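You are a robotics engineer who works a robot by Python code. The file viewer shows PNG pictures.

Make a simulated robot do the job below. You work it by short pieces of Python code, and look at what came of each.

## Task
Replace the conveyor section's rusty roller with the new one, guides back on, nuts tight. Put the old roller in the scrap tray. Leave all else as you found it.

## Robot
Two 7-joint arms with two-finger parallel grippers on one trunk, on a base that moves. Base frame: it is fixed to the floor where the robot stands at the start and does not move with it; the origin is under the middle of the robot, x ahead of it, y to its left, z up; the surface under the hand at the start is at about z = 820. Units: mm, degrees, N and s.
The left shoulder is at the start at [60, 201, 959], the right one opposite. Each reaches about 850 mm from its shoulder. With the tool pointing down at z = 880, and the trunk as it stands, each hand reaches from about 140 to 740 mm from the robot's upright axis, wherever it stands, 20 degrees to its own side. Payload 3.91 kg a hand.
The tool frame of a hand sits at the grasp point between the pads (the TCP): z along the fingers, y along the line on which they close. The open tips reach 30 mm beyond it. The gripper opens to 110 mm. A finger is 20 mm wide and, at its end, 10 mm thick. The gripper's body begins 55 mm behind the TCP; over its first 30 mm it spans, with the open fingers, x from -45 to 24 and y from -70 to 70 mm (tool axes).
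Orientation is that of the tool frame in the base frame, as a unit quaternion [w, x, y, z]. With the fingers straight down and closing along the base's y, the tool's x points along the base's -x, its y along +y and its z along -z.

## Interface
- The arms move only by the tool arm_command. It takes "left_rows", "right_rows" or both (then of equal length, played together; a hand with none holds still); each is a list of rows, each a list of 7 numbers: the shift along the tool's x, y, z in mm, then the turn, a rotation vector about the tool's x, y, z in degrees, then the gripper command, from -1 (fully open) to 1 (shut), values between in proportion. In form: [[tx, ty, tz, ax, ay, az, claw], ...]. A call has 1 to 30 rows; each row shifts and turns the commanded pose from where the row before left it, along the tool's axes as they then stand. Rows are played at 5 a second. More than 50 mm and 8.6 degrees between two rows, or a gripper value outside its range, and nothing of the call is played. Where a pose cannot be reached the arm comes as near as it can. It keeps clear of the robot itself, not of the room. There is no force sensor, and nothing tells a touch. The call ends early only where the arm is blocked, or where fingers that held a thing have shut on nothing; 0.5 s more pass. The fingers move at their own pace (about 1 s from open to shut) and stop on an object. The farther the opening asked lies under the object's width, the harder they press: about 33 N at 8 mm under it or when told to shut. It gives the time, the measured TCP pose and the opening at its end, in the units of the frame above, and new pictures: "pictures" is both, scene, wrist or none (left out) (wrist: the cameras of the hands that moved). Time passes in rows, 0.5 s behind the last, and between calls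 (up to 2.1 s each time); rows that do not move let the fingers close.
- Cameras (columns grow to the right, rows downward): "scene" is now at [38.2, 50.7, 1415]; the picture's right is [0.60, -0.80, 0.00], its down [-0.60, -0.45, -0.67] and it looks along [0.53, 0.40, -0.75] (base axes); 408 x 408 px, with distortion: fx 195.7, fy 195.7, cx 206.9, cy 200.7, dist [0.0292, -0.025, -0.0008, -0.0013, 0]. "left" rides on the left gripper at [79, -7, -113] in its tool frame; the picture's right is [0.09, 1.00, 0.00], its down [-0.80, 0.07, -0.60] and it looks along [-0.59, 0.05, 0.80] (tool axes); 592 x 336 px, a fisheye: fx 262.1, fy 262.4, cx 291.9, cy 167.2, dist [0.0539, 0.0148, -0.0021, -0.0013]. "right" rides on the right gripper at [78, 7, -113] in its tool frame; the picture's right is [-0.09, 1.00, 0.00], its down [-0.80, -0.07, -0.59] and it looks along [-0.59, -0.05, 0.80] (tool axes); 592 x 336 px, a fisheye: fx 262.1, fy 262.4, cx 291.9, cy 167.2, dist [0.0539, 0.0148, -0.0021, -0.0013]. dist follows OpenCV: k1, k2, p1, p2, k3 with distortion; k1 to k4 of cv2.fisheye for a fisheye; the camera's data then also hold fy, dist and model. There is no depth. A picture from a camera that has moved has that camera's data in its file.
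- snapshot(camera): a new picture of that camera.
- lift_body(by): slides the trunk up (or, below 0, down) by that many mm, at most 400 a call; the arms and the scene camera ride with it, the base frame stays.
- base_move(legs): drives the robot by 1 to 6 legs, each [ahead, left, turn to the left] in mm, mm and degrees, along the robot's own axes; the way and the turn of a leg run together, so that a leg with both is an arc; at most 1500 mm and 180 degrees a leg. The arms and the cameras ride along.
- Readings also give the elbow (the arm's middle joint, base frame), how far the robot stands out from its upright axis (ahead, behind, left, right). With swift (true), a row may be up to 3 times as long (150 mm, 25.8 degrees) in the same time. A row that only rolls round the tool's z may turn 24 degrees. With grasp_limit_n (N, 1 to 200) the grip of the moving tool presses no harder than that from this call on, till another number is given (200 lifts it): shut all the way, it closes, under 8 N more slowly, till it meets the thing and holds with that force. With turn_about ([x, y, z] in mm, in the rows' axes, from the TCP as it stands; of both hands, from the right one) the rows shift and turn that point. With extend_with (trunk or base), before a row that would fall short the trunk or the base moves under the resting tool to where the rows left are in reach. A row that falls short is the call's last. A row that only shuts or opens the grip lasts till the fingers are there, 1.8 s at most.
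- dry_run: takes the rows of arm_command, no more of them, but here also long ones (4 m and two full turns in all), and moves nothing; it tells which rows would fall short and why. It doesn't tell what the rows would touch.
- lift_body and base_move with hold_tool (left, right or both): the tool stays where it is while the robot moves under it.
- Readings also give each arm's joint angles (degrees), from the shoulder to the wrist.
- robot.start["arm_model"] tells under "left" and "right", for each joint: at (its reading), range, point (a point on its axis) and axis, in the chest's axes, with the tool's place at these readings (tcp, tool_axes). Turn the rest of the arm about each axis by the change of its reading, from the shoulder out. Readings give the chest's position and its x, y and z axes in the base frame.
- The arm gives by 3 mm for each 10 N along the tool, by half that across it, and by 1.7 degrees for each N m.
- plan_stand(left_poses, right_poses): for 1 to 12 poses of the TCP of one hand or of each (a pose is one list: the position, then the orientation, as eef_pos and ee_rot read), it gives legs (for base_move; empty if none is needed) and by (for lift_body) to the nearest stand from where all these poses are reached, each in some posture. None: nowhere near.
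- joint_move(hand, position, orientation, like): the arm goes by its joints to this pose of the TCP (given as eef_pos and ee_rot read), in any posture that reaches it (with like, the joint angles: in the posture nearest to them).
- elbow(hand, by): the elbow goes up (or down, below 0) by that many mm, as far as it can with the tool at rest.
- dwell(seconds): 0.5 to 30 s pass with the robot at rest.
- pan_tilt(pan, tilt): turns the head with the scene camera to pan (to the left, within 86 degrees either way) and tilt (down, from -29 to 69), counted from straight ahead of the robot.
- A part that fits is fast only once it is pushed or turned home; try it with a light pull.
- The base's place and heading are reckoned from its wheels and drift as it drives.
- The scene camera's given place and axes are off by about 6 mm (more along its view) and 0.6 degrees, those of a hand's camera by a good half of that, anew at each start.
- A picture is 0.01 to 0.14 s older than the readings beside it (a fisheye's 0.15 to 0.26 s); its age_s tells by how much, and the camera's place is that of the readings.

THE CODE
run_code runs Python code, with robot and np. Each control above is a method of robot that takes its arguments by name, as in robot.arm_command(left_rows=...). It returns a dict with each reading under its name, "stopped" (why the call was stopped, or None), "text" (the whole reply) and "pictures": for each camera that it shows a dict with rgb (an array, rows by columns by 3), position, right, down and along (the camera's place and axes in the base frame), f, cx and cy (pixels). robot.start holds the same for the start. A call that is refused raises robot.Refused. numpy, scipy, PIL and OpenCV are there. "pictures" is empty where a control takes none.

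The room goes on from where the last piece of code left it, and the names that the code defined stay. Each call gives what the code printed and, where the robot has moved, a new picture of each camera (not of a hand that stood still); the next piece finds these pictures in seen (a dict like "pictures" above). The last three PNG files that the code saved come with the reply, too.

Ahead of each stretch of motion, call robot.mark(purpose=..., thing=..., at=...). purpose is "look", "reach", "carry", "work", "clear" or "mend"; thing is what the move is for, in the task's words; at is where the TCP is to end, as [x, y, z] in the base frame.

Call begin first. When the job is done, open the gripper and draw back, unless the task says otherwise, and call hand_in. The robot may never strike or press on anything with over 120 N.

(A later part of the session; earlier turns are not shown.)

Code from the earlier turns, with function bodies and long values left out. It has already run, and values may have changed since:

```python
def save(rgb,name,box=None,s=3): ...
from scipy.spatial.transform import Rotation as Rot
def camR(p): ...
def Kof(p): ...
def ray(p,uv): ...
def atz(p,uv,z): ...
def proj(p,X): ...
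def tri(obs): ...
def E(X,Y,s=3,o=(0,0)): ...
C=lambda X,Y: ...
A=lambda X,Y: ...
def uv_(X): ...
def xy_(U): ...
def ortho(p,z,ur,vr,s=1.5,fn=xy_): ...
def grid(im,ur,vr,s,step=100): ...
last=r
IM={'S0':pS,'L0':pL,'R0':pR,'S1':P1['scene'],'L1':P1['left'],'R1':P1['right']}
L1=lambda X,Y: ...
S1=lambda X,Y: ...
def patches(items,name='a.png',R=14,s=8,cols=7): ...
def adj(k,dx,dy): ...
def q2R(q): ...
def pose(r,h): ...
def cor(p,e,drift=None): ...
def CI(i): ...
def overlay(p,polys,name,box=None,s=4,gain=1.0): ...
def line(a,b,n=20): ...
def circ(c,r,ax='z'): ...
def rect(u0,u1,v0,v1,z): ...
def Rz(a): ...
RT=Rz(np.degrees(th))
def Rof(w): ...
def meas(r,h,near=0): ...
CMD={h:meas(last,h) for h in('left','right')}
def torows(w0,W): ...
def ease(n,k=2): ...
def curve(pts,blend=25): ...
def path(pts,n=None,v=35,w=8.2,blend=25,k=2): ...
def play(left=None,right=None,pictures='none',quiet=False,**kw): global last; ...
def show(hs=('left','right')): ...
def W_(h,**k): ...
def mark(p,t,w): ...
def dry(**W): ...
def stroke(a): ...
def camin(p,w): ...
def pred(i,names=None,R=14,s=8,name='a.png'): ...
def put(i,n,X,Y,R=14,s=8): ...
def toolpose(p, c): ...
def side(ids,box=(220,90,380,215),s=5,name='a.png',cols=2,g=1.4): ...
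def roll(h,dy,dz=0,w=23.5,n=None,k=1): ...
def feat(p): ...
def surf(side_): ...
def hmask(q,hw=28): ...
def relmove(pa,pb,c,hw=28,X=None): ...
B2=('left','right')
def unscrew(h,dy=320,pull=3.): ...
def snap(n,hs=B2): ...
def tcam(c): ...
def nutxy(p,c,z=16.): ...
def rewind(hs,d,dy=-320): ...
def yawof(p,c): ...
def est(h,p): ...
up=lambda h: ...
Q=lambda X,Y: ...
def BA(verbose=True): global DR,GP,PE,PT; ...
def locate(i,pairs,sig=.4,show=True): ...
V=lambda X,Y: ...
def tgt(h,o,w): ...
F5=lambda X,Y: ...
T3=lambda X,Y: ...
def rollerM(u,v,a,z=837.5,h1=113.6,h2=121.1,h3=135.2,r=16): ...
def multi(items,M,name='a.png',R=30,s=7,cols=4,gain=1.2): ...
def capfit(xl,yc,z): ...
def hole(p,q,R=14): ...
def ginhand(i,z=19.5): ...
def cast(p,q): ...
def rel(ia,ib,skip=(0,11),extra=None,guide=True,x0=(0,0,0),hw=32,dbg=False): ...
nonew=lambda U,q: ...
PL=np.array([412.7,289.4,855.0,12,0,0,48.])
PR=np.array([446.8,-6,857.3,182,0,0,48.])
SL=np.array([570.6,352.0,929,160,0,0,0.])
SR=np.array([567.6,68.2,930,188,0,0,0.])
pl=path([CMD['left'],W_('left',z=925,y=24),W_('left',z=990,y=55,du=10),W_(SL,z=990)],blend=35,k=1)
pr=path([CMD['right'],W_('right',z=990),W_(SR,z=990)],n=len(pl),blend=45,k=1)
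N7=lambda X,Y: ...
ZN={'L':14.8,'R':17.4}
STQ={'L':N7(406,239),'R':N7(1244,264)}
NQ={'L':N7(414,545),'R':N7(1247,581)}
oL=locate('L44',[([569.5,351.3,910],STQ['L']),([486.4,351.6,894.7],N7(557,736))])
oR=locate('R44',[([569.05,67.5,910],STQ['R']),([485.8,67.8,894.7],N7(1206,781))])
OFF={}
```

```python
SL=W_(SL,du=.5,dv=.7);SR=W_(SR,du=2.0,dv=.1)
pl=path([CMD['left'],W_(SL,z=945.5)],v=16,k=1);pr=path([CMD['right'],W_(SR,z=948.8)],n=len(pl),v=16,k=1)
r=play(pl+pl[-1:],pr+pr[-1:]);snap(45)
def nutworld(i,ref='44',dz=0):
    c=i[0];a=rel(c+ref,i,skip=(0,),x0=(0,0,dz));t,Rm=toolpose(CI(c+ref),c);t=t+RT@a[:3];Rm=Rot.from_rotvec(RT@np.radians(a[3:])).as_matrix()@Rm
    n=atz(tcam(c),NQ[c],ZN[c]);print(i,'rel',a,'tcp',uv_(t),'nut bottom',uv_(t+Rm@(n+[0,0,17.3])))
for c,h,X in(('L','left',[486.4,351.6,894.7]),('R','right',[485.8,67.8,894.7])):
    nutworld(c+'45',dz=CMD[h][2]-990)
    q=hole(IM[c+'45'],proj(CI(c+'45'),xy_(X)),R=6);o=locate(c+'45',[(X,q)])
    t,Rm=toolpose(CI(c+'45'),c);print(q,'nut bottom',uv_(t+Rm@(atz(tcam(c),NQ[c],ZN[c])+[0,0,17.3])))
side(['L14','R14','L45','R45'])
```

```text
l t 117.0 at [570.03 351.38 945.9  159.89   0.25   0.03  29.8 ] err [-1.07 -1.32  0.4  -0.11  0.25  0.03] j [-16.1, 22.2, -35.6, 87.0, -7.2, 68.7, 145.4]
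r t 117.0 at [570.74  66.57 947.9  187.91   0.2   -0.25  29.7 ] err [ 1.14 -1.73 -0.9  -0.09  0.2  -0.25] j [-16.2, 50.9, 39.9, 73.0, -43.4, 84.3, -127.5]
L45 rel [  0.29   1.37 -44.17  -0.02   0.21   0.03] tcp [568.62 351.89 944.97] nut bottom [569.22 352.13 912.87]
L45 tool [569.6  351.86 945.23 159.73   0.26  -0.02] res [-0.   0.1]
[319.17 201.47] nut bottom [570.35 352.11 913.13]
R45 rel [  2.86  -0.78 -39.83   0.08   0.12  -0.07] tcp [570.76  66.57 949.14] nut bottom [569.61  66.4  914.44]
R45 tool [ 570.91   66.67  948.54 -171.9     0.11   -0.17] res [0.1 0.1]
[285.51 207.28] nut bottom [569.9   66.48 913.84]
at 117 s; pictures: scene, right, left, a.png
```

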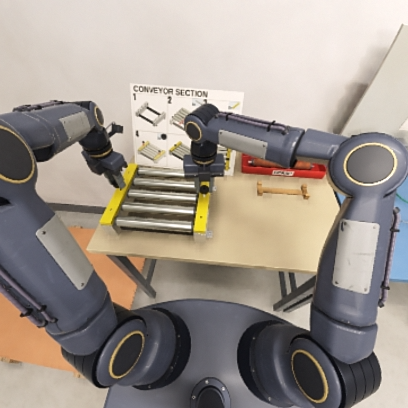

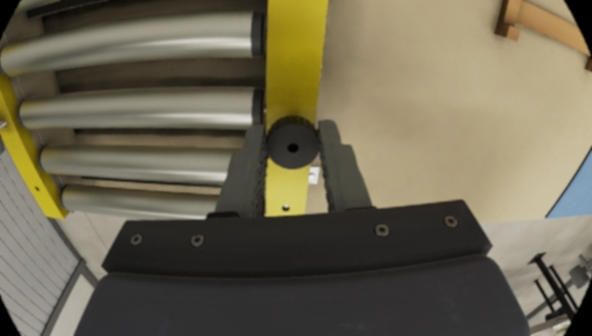

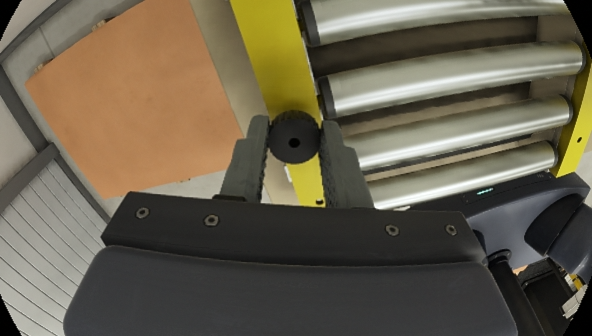

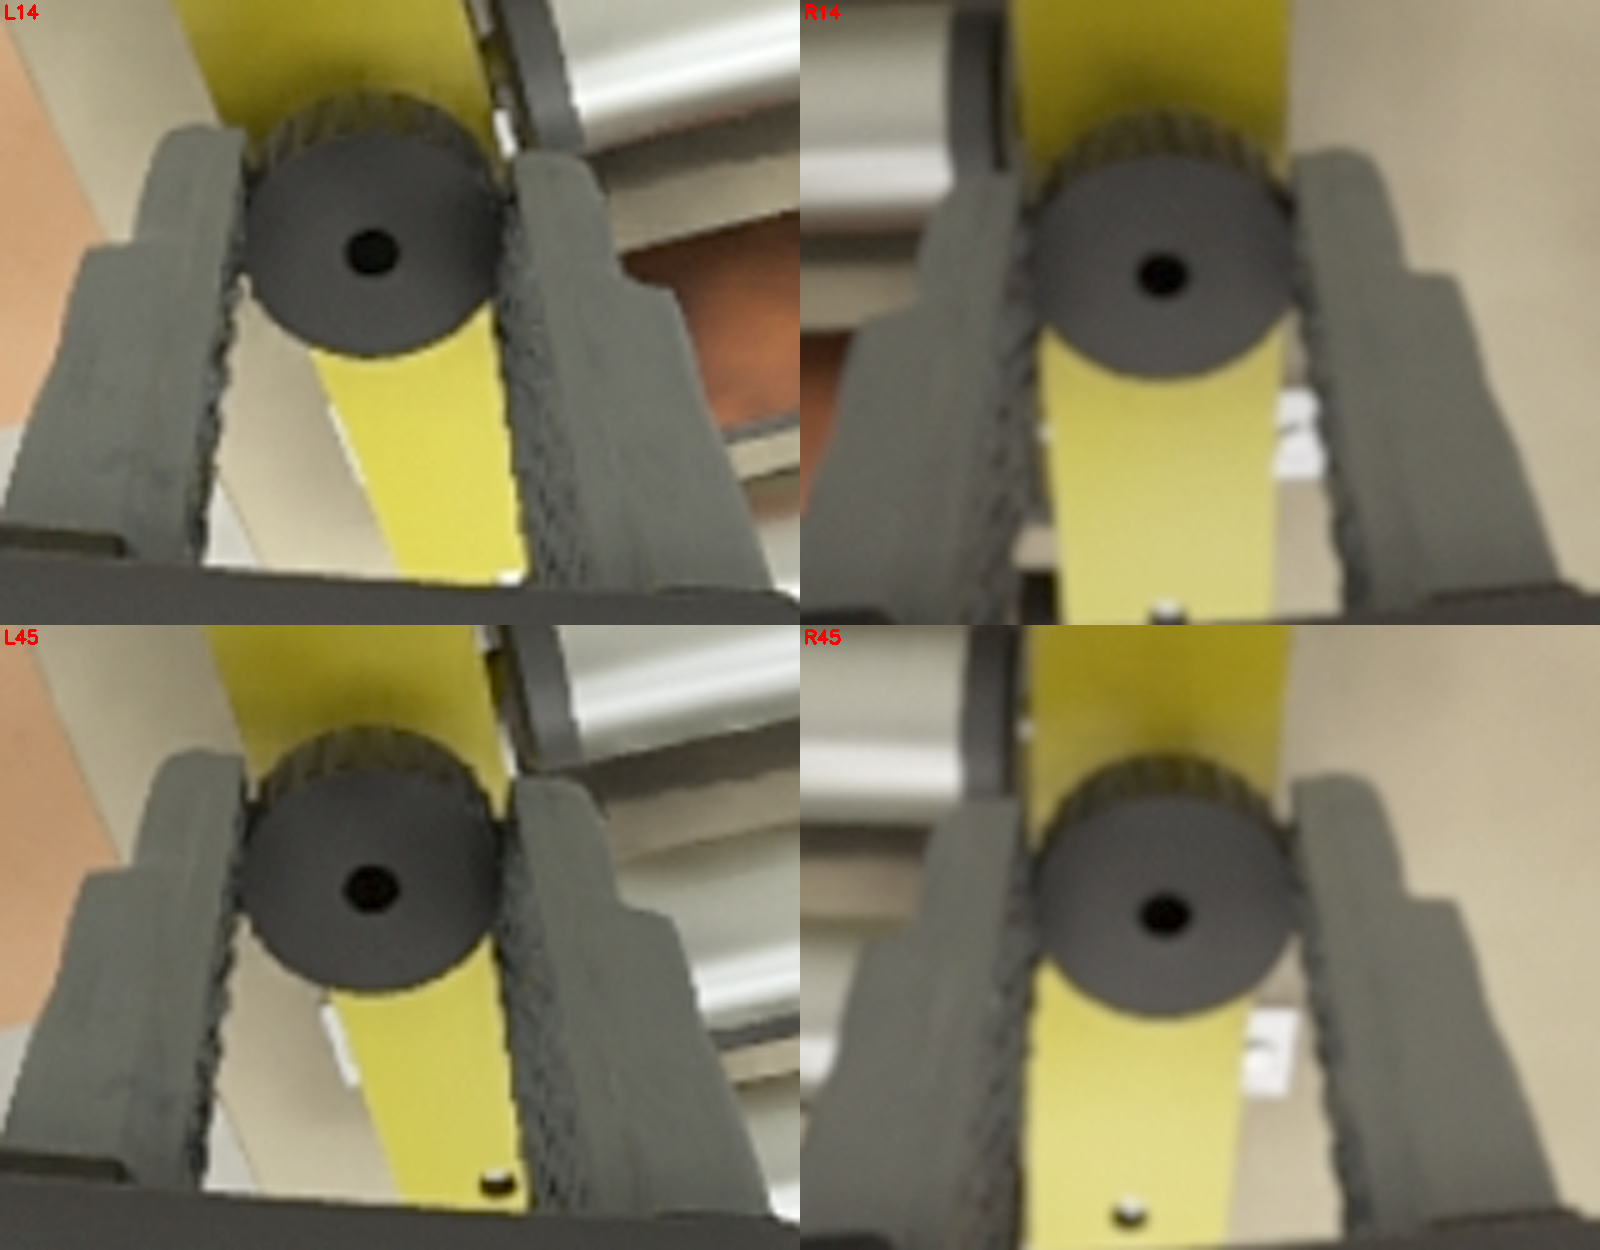

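```python
SL=W_(SL,dv=-.8);SR=W_(SR,du=-.6,dv=1.0)
r=play([W_(SL,z=z) for z in(944.3,943,941.5,940,938.5,938.5)],[W_(SR,z=z) for z in(947,945.5,944,942.5,941,941)]);snap(46)
for h in B2: c=h[0].upper();nutworld(c+'46',dz=CMD[h][2]-990);print(nutxy(IM[c+'46'],c),rel(c+'45',c+'46',skip=(0,),x0=(0,0,-6)))
side(['L45','R45','L46','R46'])
```

```text
l t 118.3 at [570.06 350.62 939.2  159.89   0.25   0.03  29.8 ] err [-1.04 -1.28  0.7  -0.11  0.25  0.03] j [-15.8, 22.7, -35.5, 87.6, -7.0, 67.6, 145.2]
r t 118.3 at [569.79  66.61 940.4  187.91   0.09  -0.24  29.7 ] err [ 0.79 -2.69 -0.6  -0.09  0.09 -0.24] j [-16.1, 51.2, 39.6, 74.0, -43.7, 83.3, -127.0]
L46 rel [  0.39   0.15 -49.32  -0.04   0.27   0.05] tcp [568.72 350.68 939.82] nut bottom [569.28 350.91 907.71]
[ 0.  -0.2] [ 0.03 -1.19 -5.28 -0.02  0.04  0.03]
R46 rel [  1.57   0.31 -46.18  -0.     0.13  -0.08] tcp [569.47  67.65 942.79] nut bottom [568.32  67.43 908.09]
[-0.2  0. ] [-1.33  1.08 -6.5  -0.06 -0.   -0.01]
at 118 s; pictures: scene, right, left, a.png
```

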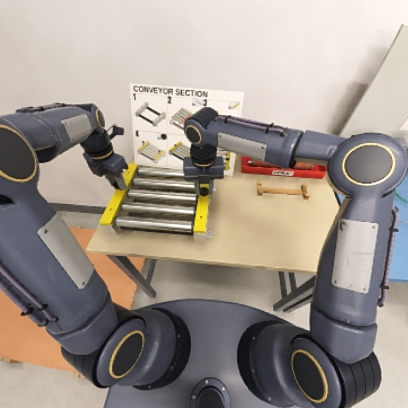

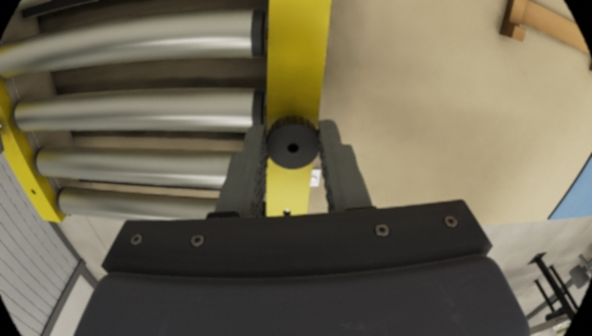

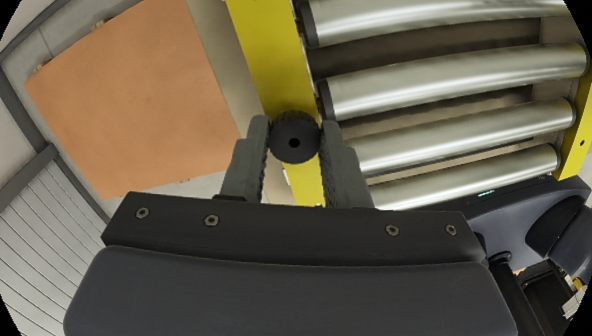

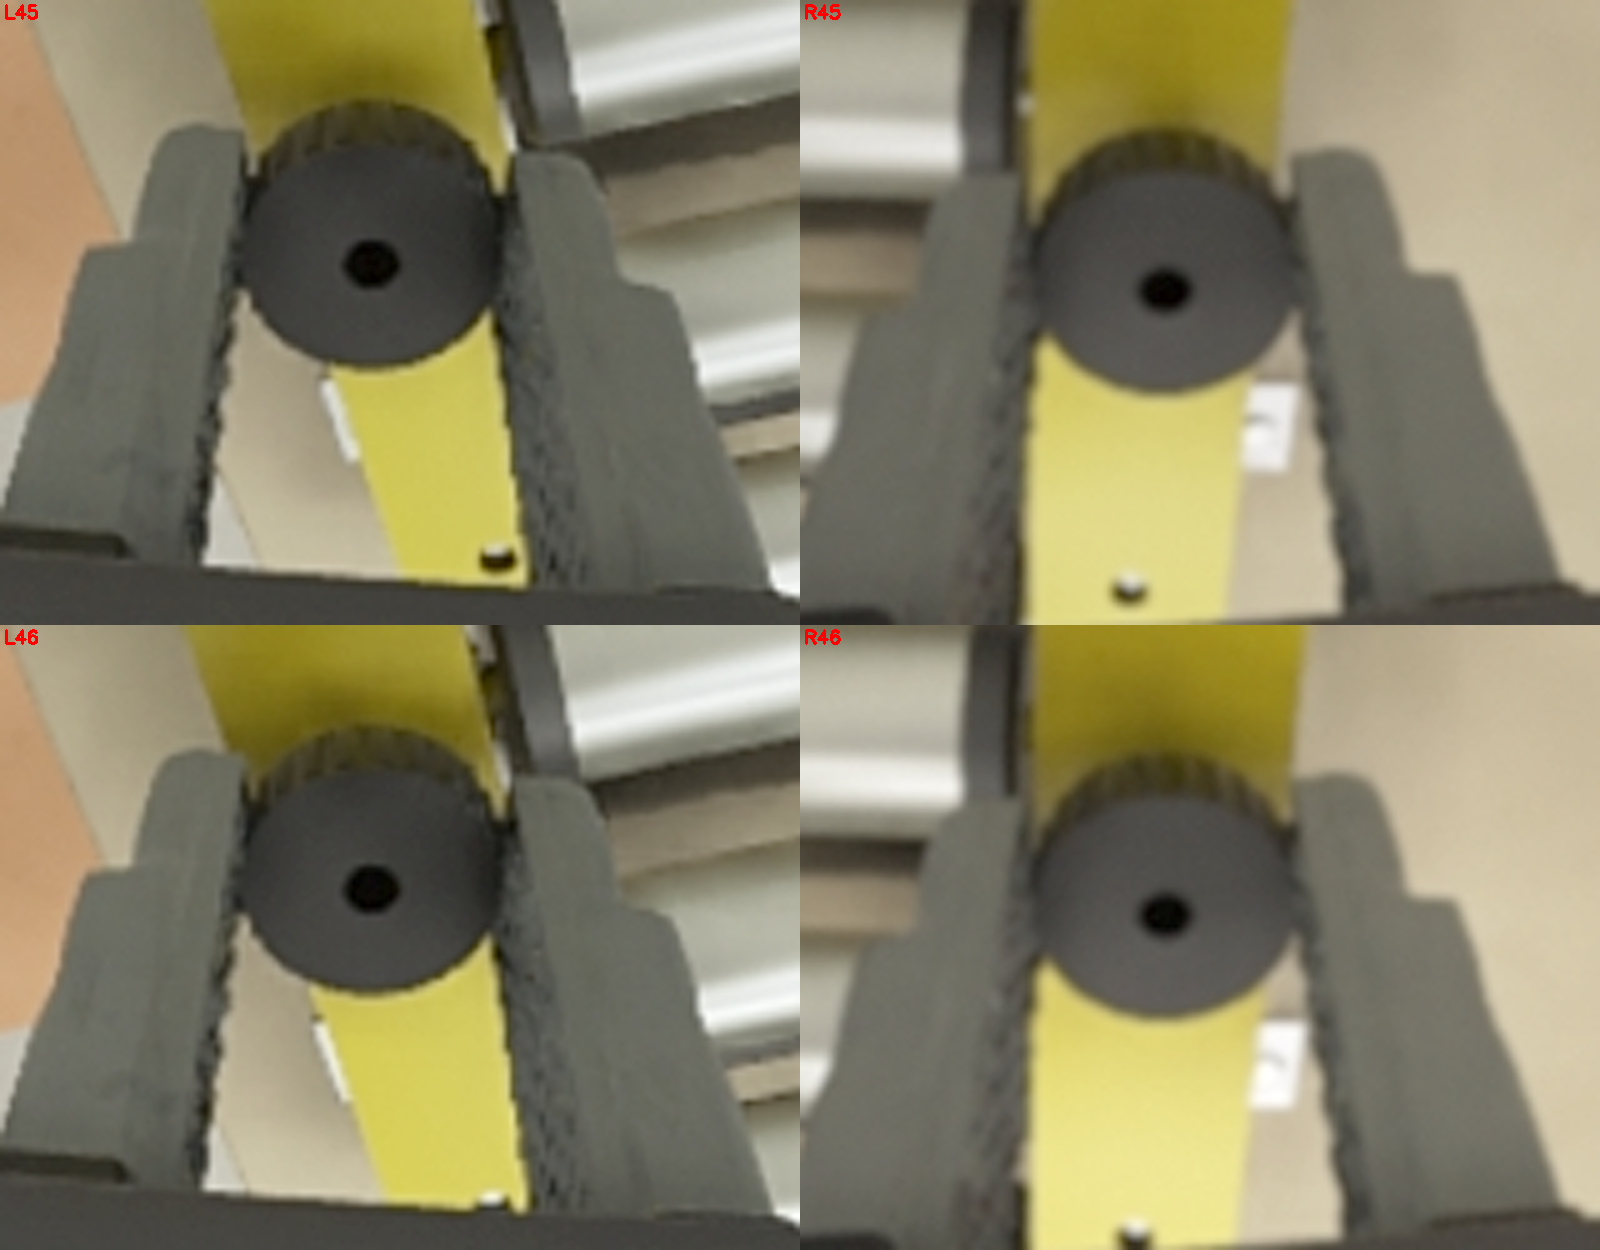

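```python
SL=W_(SL,dv=.2);SR=W_(SR,du=.3)
r=play([W_(SL,z=z) for z in(936.5,934,931.5,929,929)],[W_(SR,z=z) for z in(939,936.5,934,931.5,931.5)]);snap(47)
for h in B2: c=h[0].upper();nutworld(c+'47',dz=CMD[h][2]+2-990);print(nutxy(IM[c+'47'],c),rel(c+'46',c+'47',skip=(0,),x0=(0,0,-8)))
side(['L46','R46','L47','R47'])
```

```text
l t 119.4 at [568.12 350.29 932.5  159.89   0.19   0.17  29.8 ] err [-2.98 -1.81  3.5  -0.11  0.19  0.17] j [-15.3, 23.4, -35.5, 88.1, -6.6, 66.6, 145.0]
r t 119.4 at [570.15  66.15 933.6  187.91  -0.15  -0.33  29.6 ] err [ 0.85 -3.15  2.1  -0.09 -0.15 -0.33] j [-15.9, 51.7, 39.2, 74.5, -44.1, 82.4, -126.8]
L47 rel [  0.01   0.72 -56.78  -0.11   0.39   0.08] tcp [568.34 351.25 932.36] nut bottom [568.83 351.44 900.26]
[ 0.  -0.2] [-0.43  0.59 -7.44 -0.07  0.09  0.05]
R47 rel [  1.62   0.06 -54.32  -0.2   -0.01  -0.07] tcp [569.52  67.41 934.65] nut bottom [568.45  67.07 899.95]
[-0.2  0. ] [ 0.19 -0.33 -7.9  -0.1  -0.09  0.01]
at 119 s; pictures: scene, right, left, a.png
```

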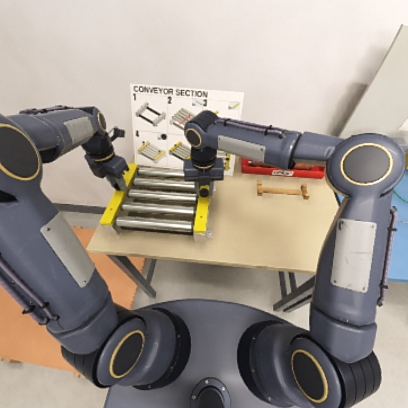

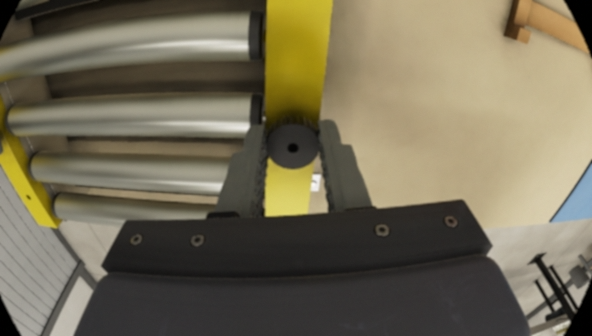

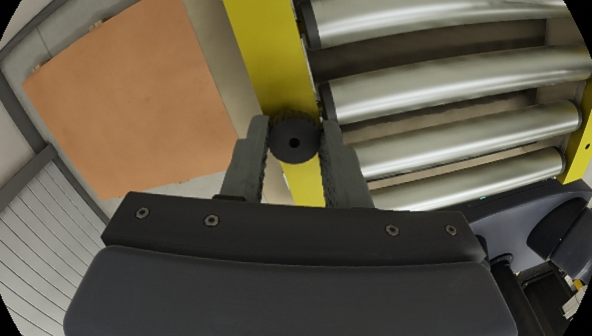

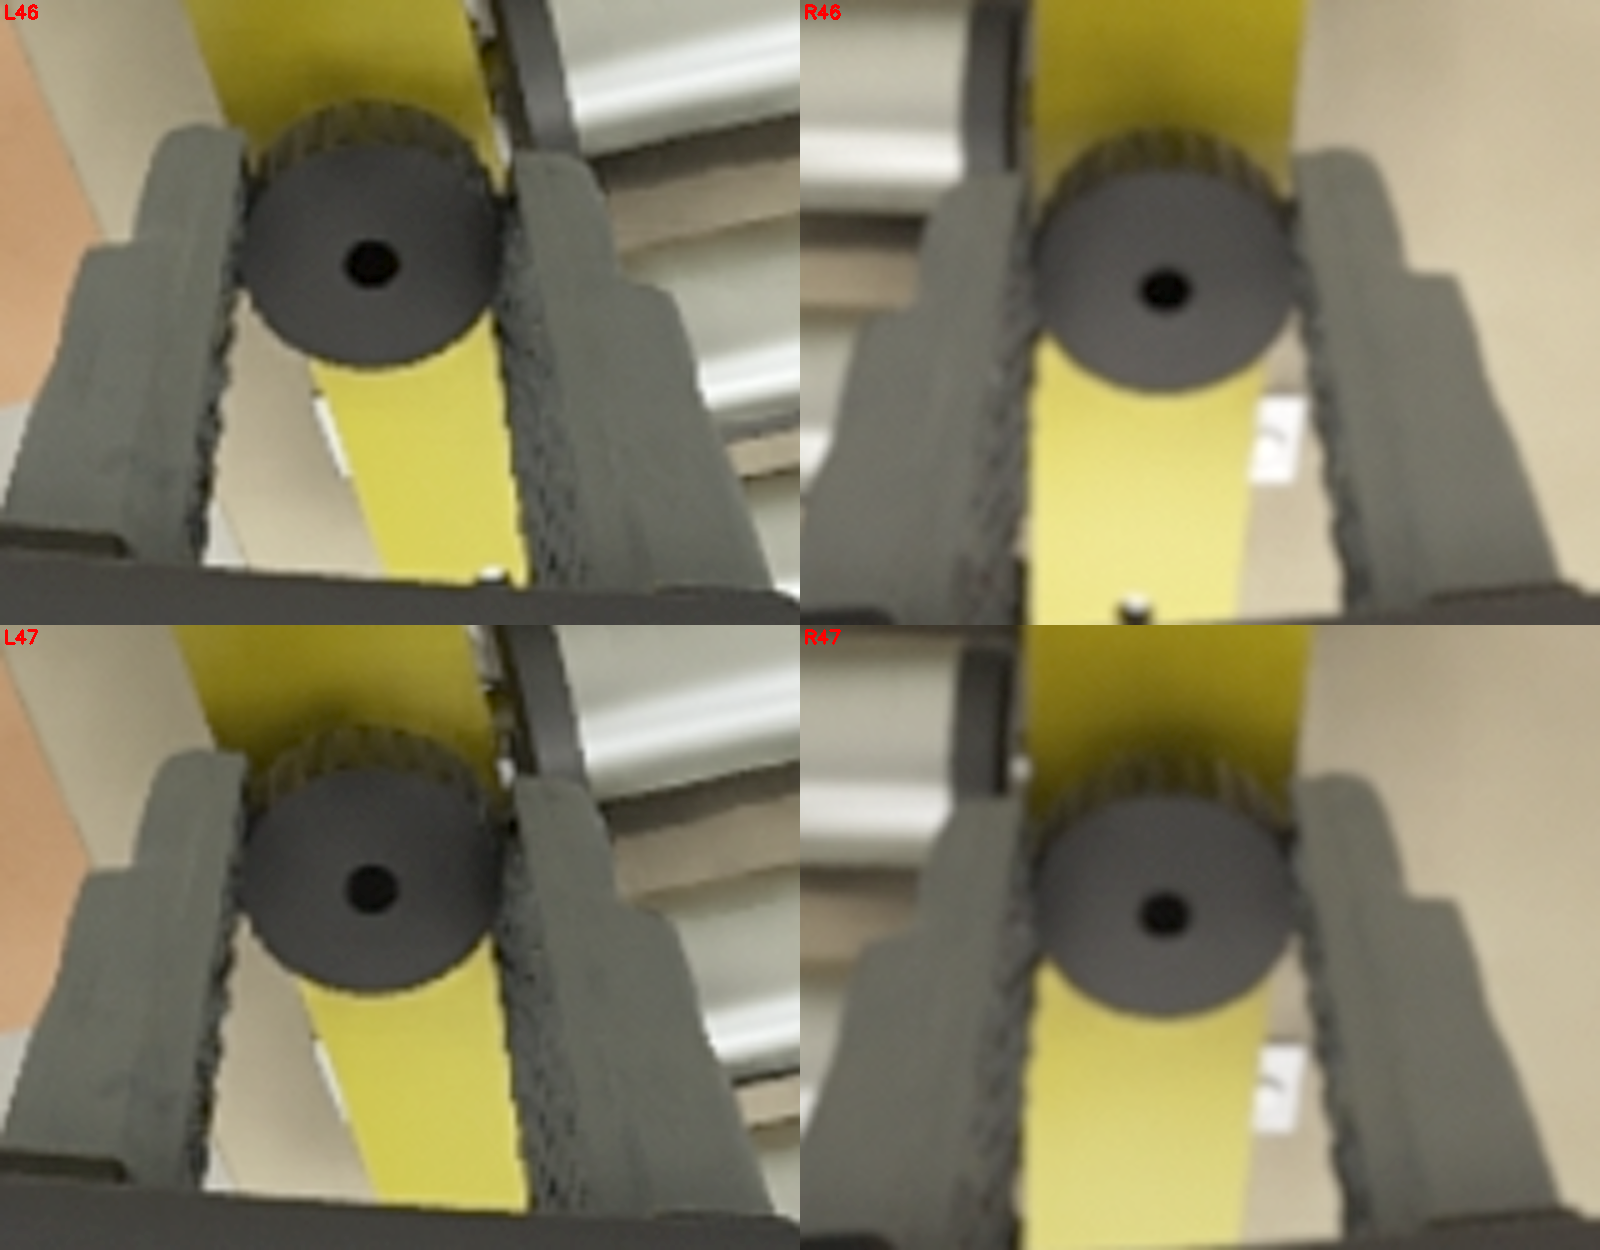

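```python
mark('work','screw the nuts on',SR)
def screw(h,n=(0,0),dy=-320,press=0.):
    P=roll(h,dy,dy/360-press);n=np.array([n[0],n[1],0]);c=RT.T@Rof(CMD[h])@n
    return [w+np.r_[c-RT.T@Rof(w)@n,0,0,0,0] for w in P]
try:
    pl=screw('left',(.5,-.3));pr=screw('right',(-1.0,0));r=play(pl+pl[-1:],pr+pr[-1:])
except robot.Refused as e:
    print(e);pl=screw('left');pr=screw('right');r=play(pl+pl[-1:],pr+pr[-1:])
snap(48)
for h in B2: c=h[0].upper();print(c,nutxy(IM[c+'48'],c),rel(c+'4',c+'48',extra=nonew,x0=(0,0,3)),relmove(IM[c+'4'],IM[c+'48'],c),est(h,IM[c+'48']))
side(['L13','R13','L48','R48'])
```

```text
l t 122.8 at [ 568.47  350.37  931.1  -160.09   -0.     -0.11   29.8 ] err [-2.84 -1.39  2.99 -0.09 -0.   -0.11] j [24.3, 21.1, 18.1, 88.2, -28.1, 71.0, -158.4]
r t 122.8 at [ 568.54   66.97  932.3  -131.83   -0.11   -0.03   29.6 ] err [-0.44 -2.93  1.69  0.17 -0.11 -0.03] j [-54.8, 49.6, -30.5, 74.3, 6.1, 71.5, 161.0]
L [-0.6  0.2] [ 0.35  0.1   3.72 -0.21  0.02  1.89] [0.58 0.06 4.   0.04 0.14 1.9 ] [569.2  350.99 930.83]
R [-0.2  0. ] [ 2.07  2.08  2.85 -0.3   0.01  4.12] [ 2.1   1.98  3.78  0.01 -0.08  3.89] [569.61  67.32 932.07]
at 123 s; pictures: scene, right, left, a.png
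```

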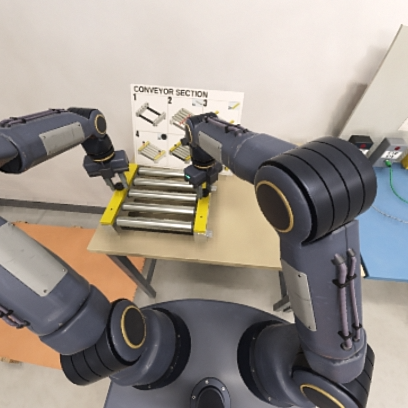

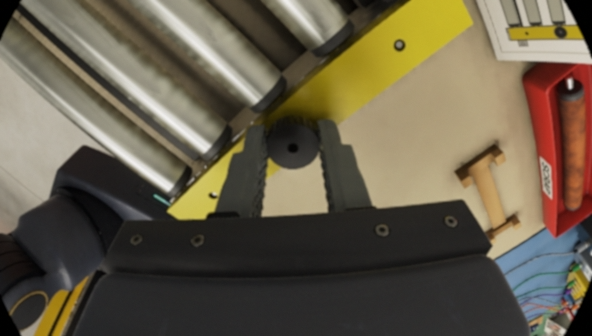

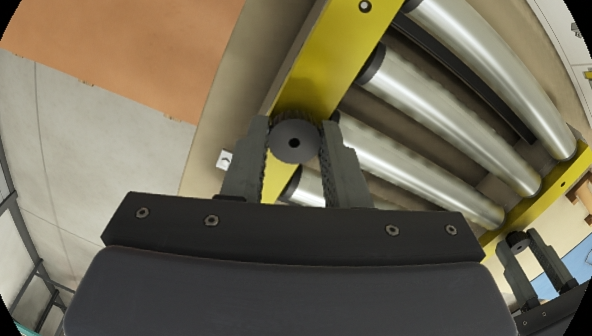

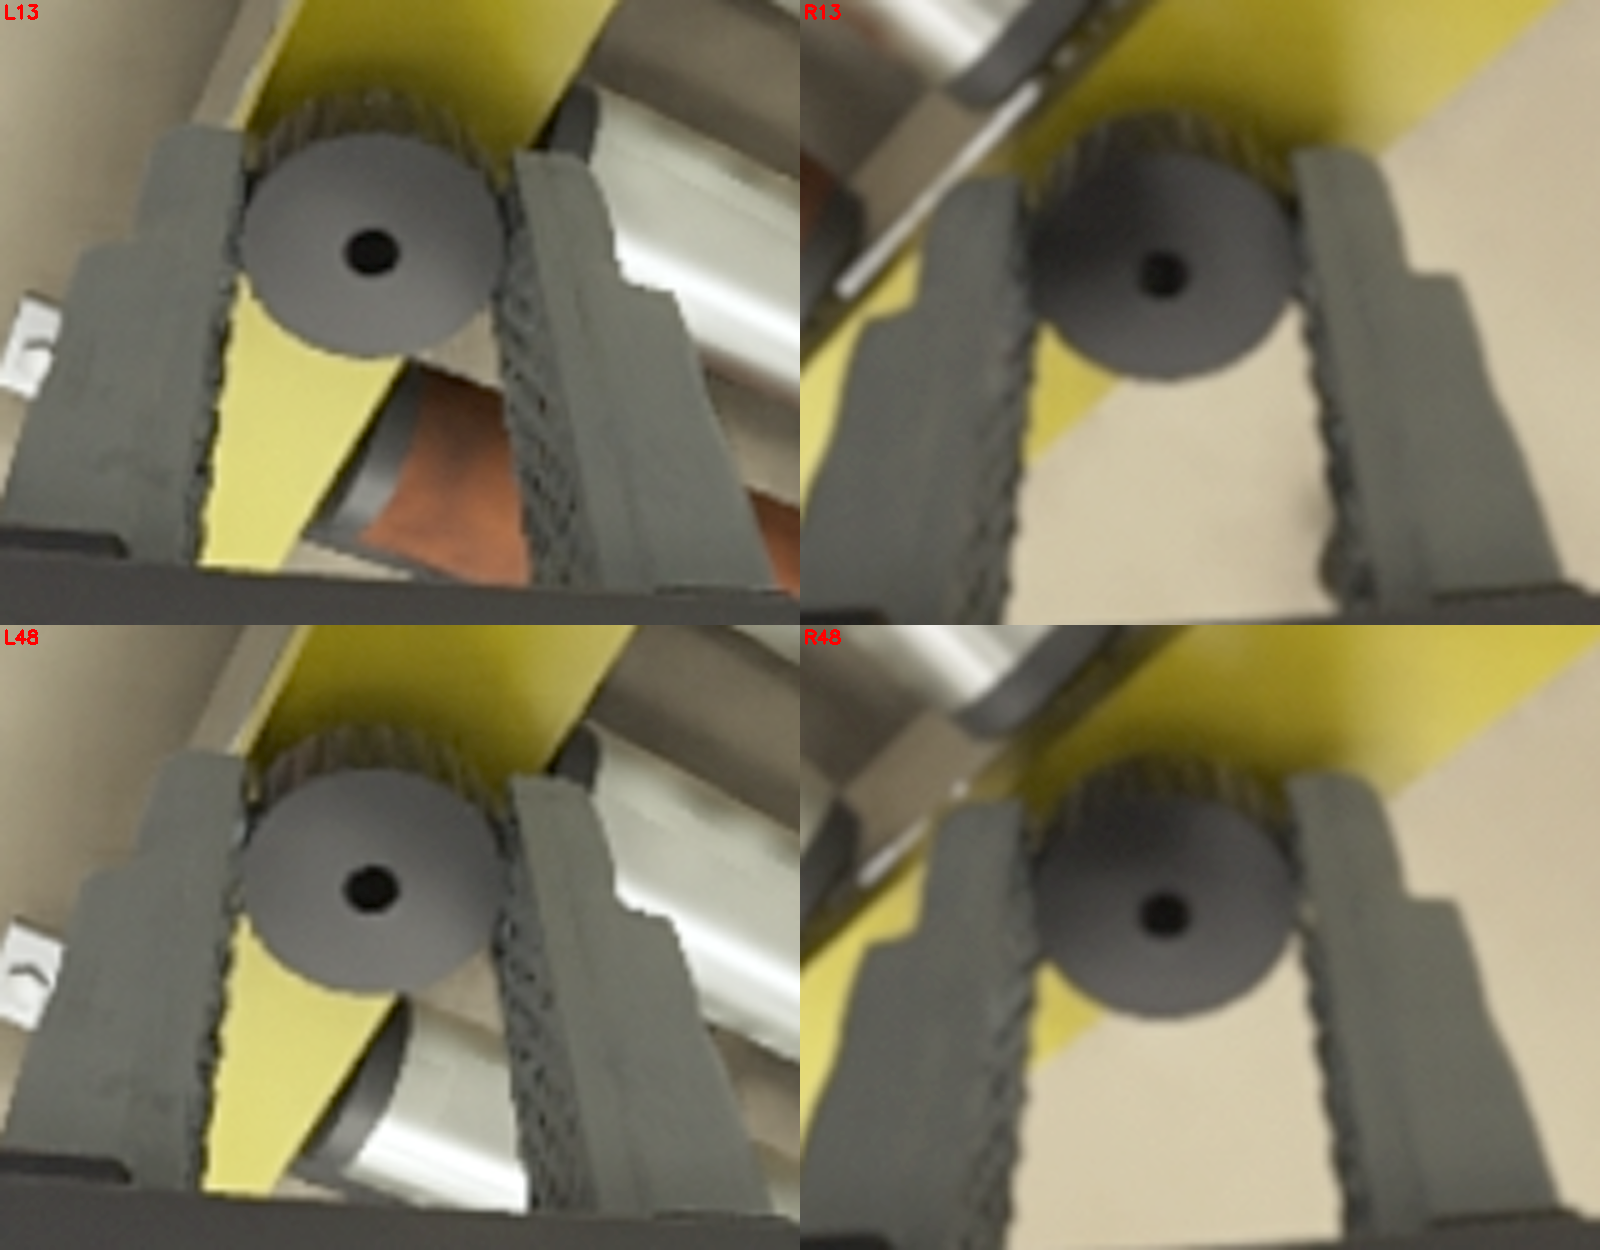

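```python
mark('work','screw the nuts on',SR)
CEN={'left':np.array([571.0,352.1]),'right':np.array([568.2,69.3])}
def regrip(zs,hs=B2):
    return rewind(hs,{h:np.r_[CEN[h]-CMD[h][:2],zs[h]-CMD[h][2]] for h in hs},dy=320)
ZG={'left':930.8,'right':932.2}
for it in range(2):
    r=play(**regrip(ZG));snap(50+2*it)
    r=play(screw('left',press=1),screw('right',press=1));snap(51+2*it)
    for h in B2:
        c=h[0].upper();ZG[h]-=.9;print(c,nutxy(IM[c+str(50+2*it)],c),nutxy(IM[c+str(51+2*it)],c),est(h,IM[c+str(51+2*it)]))
side(['L4','R4','L6','R6','L51','R51','L53','R53'],box=(278,130,308,156),s=14,g=2,cols=4)
```

```text
l t 127.6 at [570.34 350.51 931.5  160.23  -0.15  -0.07  29.1 ] err [-0.66 -1.59  0.7   0.23 -0.15 -0.07] j [-14.7, 23.1, -34.7, 88.3, -6.7, 66.3, 145.4]
r t 127.6 at [569.79  67.46 931.4  188.16  -0.11   0.01  29.1 ] err [ 1.59 -1.84 -0.8   0.16 -0.11  0.01] j [-16.1, 51.5, 38.4, 74.9, -43.4, 81.8, -127.2]
l t 131.0 at [ 570.1   350.71  930.7  -160.45   -0.     -0.34   29.1 ] err [-0.9  -1.39  1.79 -0.45 -0.   -0.34] j [24.7, 20.9, 18.5, 88.5, -28.2, 70.6, -158.6]
r t 131.0 at [ 568.9    66.52  930.7  -132.31   -0.14    0.08   29.  ] err [ 0.7  -2.78  0.39 -0.31 -0.14  0.08] j [-54.7, 49.4, -29.9, 74.9, 5.6, 71.0, 161.9]
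L [-1.6 -0.2] [-1.6 -0.2] [570.18 350.72 930.23]
R [-0.8 -0.2] [-0.8 -0.2] [569.75  67.41 930.08]
l t 136.0 at [569.85 350.06 932.7  160.     0.28  -0.23  29.4 ] err [-1.15 -2.04  2.8   0.    0.28 -0.23] j [-14.9, 22.9, -34.5, 88.5, -7.3, 66.1, 145.8]
r t 136.0 at [569.97  66.53 931.   188.05   0.13   0.1   29.3 ] err [ 1.77 -2.77 -0.3   0.05  0.13  0.1 ] j [-15.8, 51.7, 39.0, 74.7, -43.6, 82.1, -127.2]
l t 139.4 at [ 570.64  351.58  931.1  -160.56   -0.     -0.23   29.1 ] err [-0.36 -0.52  3.09 -0.56 -0.   -0.23] j [24.8, 21.1, 18.5, 88.3, -28.1, 70.9, -158.8]
r t 139.4 at [ 568.95   66.93  929.4  -132.31    0.      0.     29.3 ] err [ 0.75 -2.37 -0.01 -0.31  0.    0.  ] j [-54.8, 49.5, -30.4, 74.9, 6.0, 70.9, 161.5]
L [-0.8 -0.4] [-1.  -0.2] [570.37 351.55 930.44]
R [-1.  0.] [-1.  0.] [569.64  67.66 929.86]
at 139 s; pictures: scene, right, a.png
```

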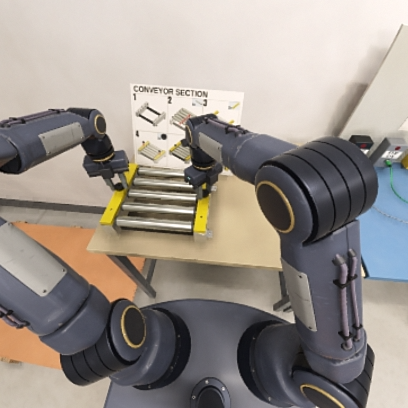

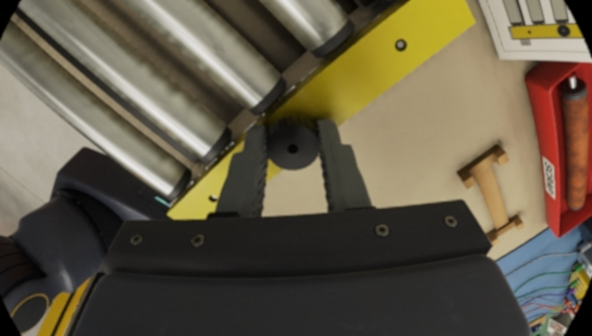

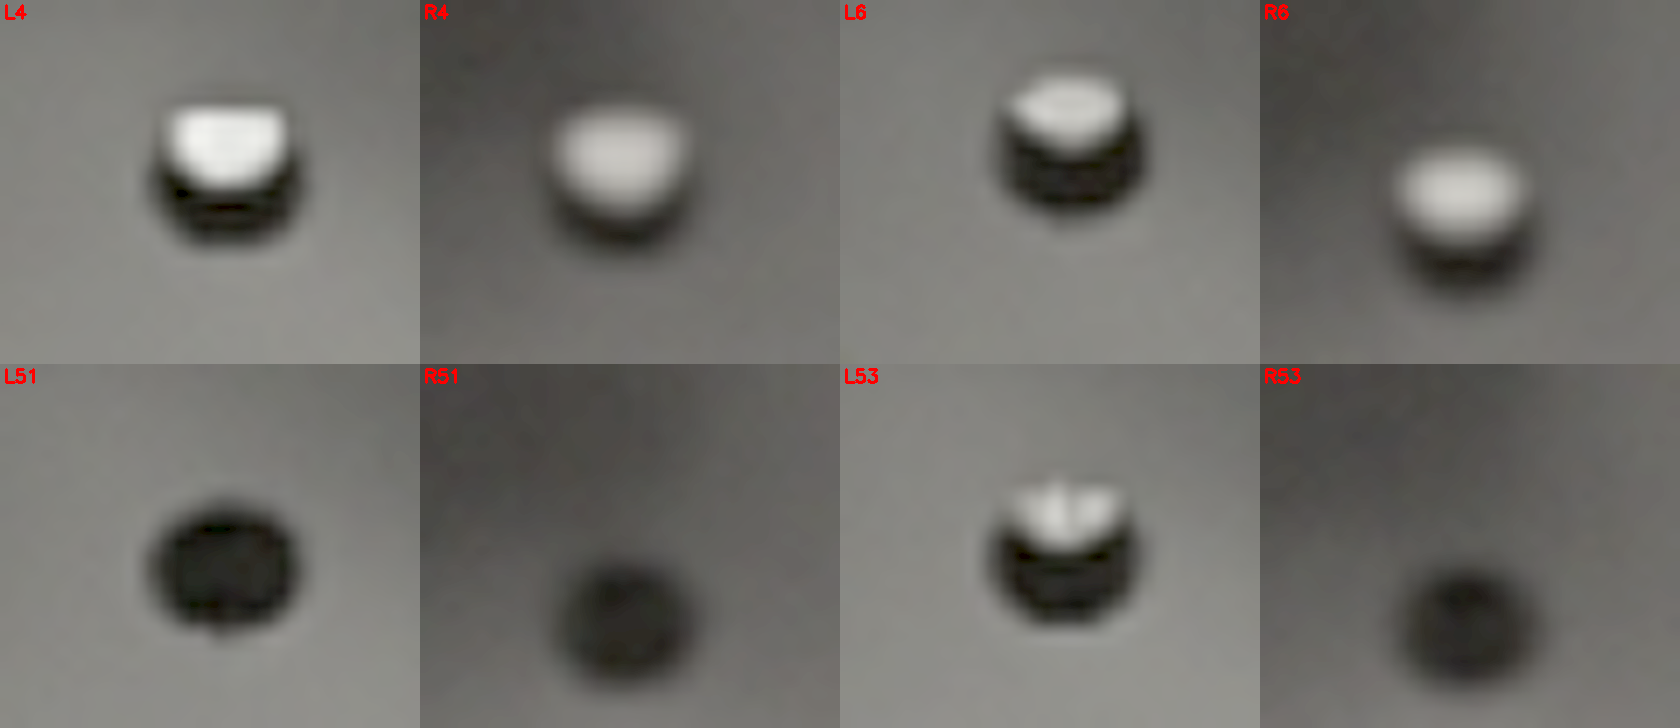

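```python
CEN['left'][0]-=.8;CEN['right'][0]-=.8
ZG={'left':928.6,'right':930.6}
mark('work','screw the nuts on',SR)
r=play(**regrip(ZG));snap(54)
r=play(screw('left',press=.5),screw('right',press=.5));snap(55)
for h in B2:
    c=h[0].upper();print(c,nutxy(IM[c+'54'],c),nutxy(IM[c+'55'],c),est(h,IM[c+'55']))
side(['L4','R4','L6','R6','L53','R53','L55','R55'],box=(278,130,308,156),s=14,g=2,cols=4)
side(['L54','R54','L55','R55'],box=(260,104,326,140),s=13,g=2.2,name='b.png')
```

```text
l t 144.2 at [570.18 352.07 930.9  159.77   0.38   0.35  29.6 ] err [-0.02 -0.03  2.3  -0.23  0.38  0.35] j [-14.6, 23.2, -34.2, 88.3, -7.4, 66.4, 145.6]
r t 144.2 at [567.7   65.9  931.   187.91  -0.23   0.03  29.7 ] err [ 0.3  -3.4   0.4  -0.09 -0.23  0.03] j [-15.6, 51.9, 39.7, 74.9, -44.2, 82.5, -126.5]
l t 147.7 at [ 569.24  350.72  928.9  -160.45    0.      0.     29.6 ] err [-0.96 -1.38  1.69 -0.45  0.    0.  ] j [24.9, 21.2, 18.8, 88.4, -28.3, 70.9, -158.7]
r t 147.7 at [ 568.66   66.18  929.2  -132.4    -0.11   -0.03   29.7 ] err [ 1.26 -3.12 -0.01 -0.4  -0.11 -0.03] j [-54.9, 49.2, -30.2, 75.3, 5.7, 70.7, 161.9]
L [-1.  -0.2] [-0.8 -0.6] [569.59 350.91 928.3 ]
R [0.6 0. ] [1. 0.] [568.37  66.89 929.38]
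at 148 s; pictures: scene, a.png, b.png
```

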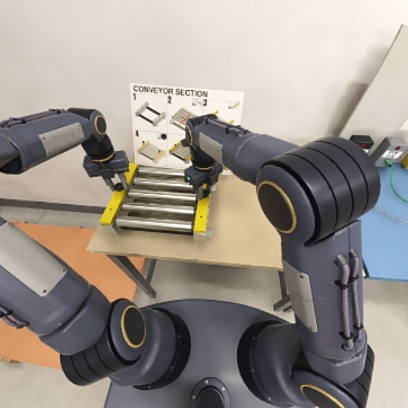

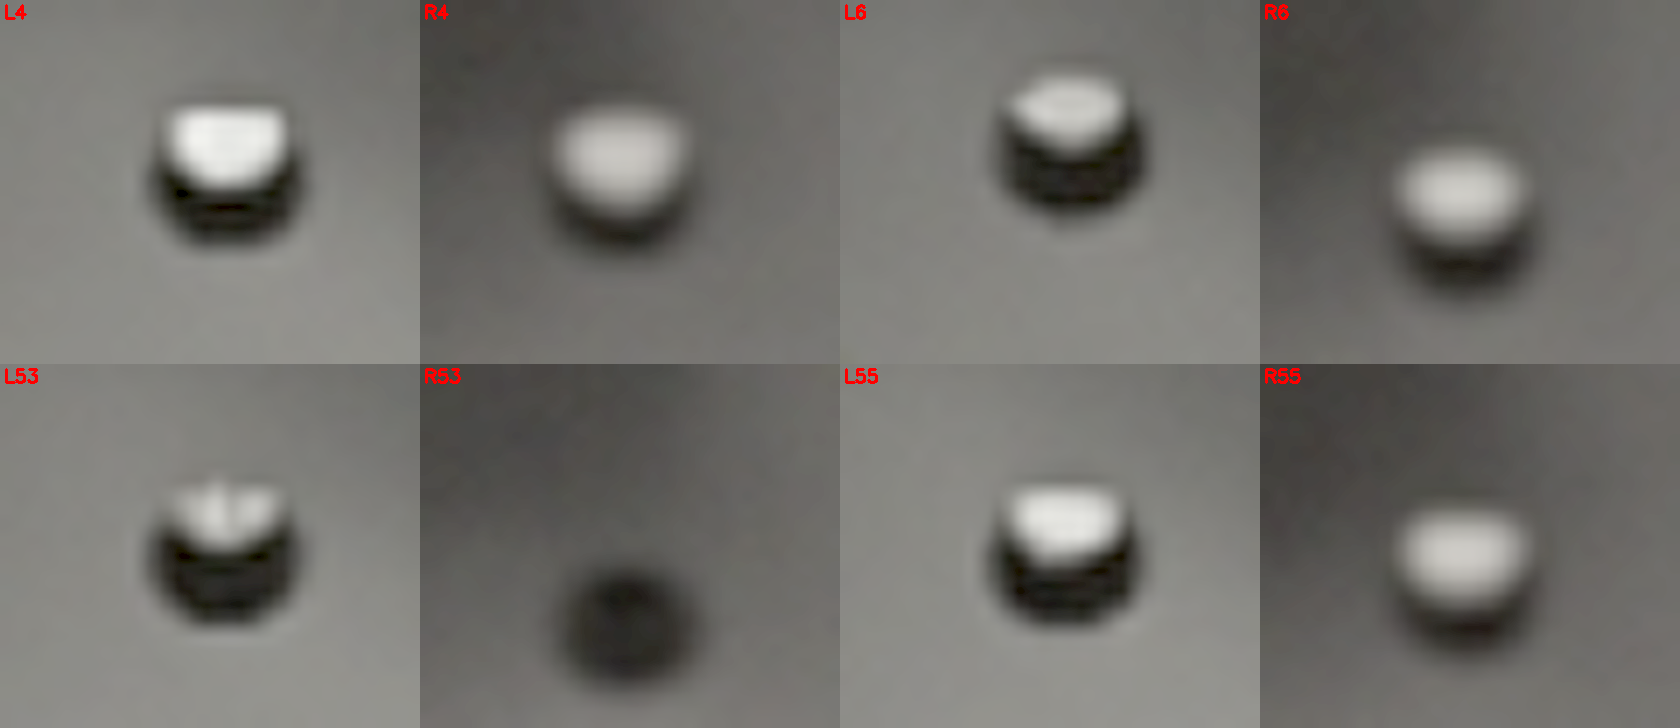

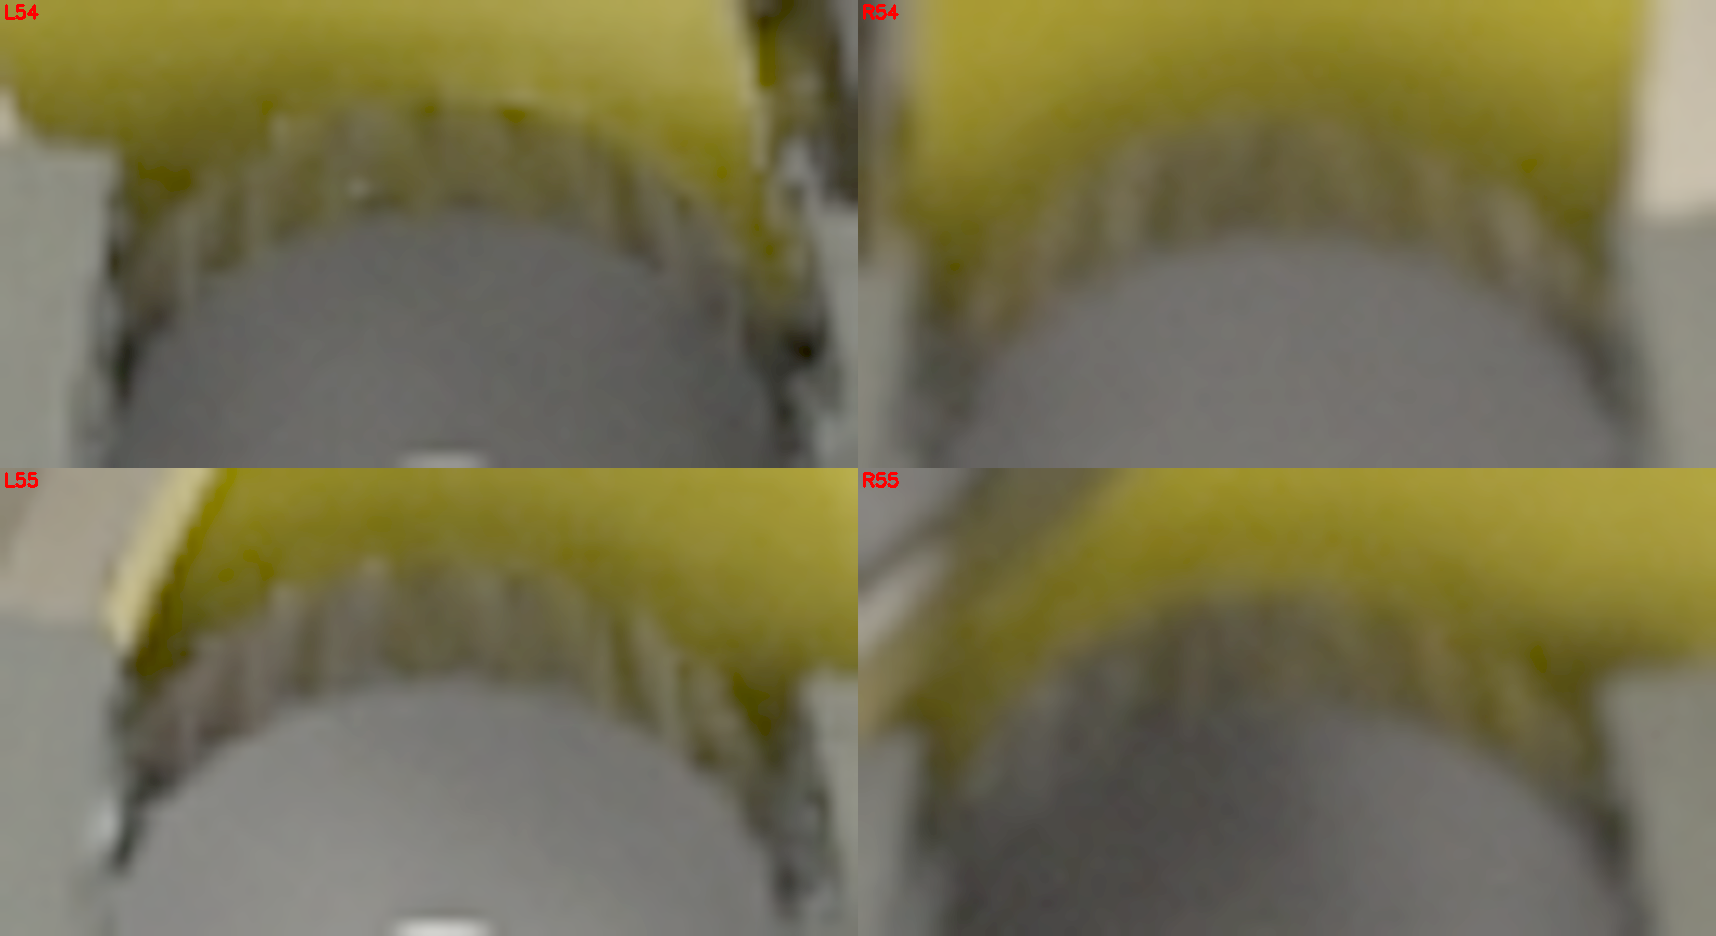

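```python
ZG={'left':927.8,'right':929.8};CEN['right'][0]+=.3;CEN['right'][1]+=.5
mark('work','tighten the nuts',SR)
r=play(**regrip(ZG));snap(56)
def lag(n):
    o={}
    for h in B2:
        c=h[0].upper();a=meas(last,h,CMD[h][3])[3]-CMD[h][3];b=(yawof(IM[c+str(n)],c)-CMD[h][3]+180)%360-180;o[h]=(a+b)/2
        print(' ',c,'yaw %.0f lag %.2f %.2f'%(CMD[h][3],a,b),'w',last[h+'_width'],nutxy(IM[c+str(n)],c),est(h,IM[c+str(n)]))
    return o
r=play(screw('left',dy=-130),screw('right',dy=-130),quiet=True);snap(57);lg=lag(57)
n=58
for it in range(3):
    hs=[h for h in B2 if lg[h]<.7]
    if not hs: break
    r=play(**{h:roll(h,-40,-.1,w=10) for h in hs},quiet=True);snap(n);lg=lag(n);n+=1
side(['L4','R4','L55','R55','L57','R57','L%d'%(n-1),'R%d'%(n-1)],box=(278,130,308,156),s=14,g=2,cols=4)
```

```text
l t 152.4 at [569.62 350.04 927.5  160.    -0.08  -0.21  29.  ] err [-0.58 -2.06 -0.3   0.   -0.08 -0.21] j [-14.2, 23.1, -34.2, 88.7, -6.9, 65.7, 145.6]
r t 152.4 at [568.65  66.72 928.7  188.27   0.     0.    28.7 ] err [ 0.95 -3.08 -1.1   0.27  0.    0.  ] j [-15.3, 52.0, 39.9, 75.2, -44.5, 82.1, -126.7]
  L yaw 30 lag -0.64 -0.47 w 29.0 [-2.  0.] [569.05 350.55 926.56]
  R yaw 58 lag -0.41 -0.22 w 28.7 [ 0.  -0.2] [569.76  67.89 928.85]
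  L yaw -10 lag -0.25 -0.22 w 29.0 [-1.8 -0.2] [569.16 350.4  927.33]
  R yaw 18 lag -0.26 -0.12 w 28.7 [0.2 0. ] [569.91  67.58 928.58]
  L yaw -50 lag 1.18 1.14 w 28.9 [-0.6 -0.2] [570.52 350.13 927.12]
  R yaw -22 lag 1.20 1.25 w 28.9 [-0.8  0. ] [567.09  67.08 928.61]
at 157 s; pictures: scene, right, left, a.png
```

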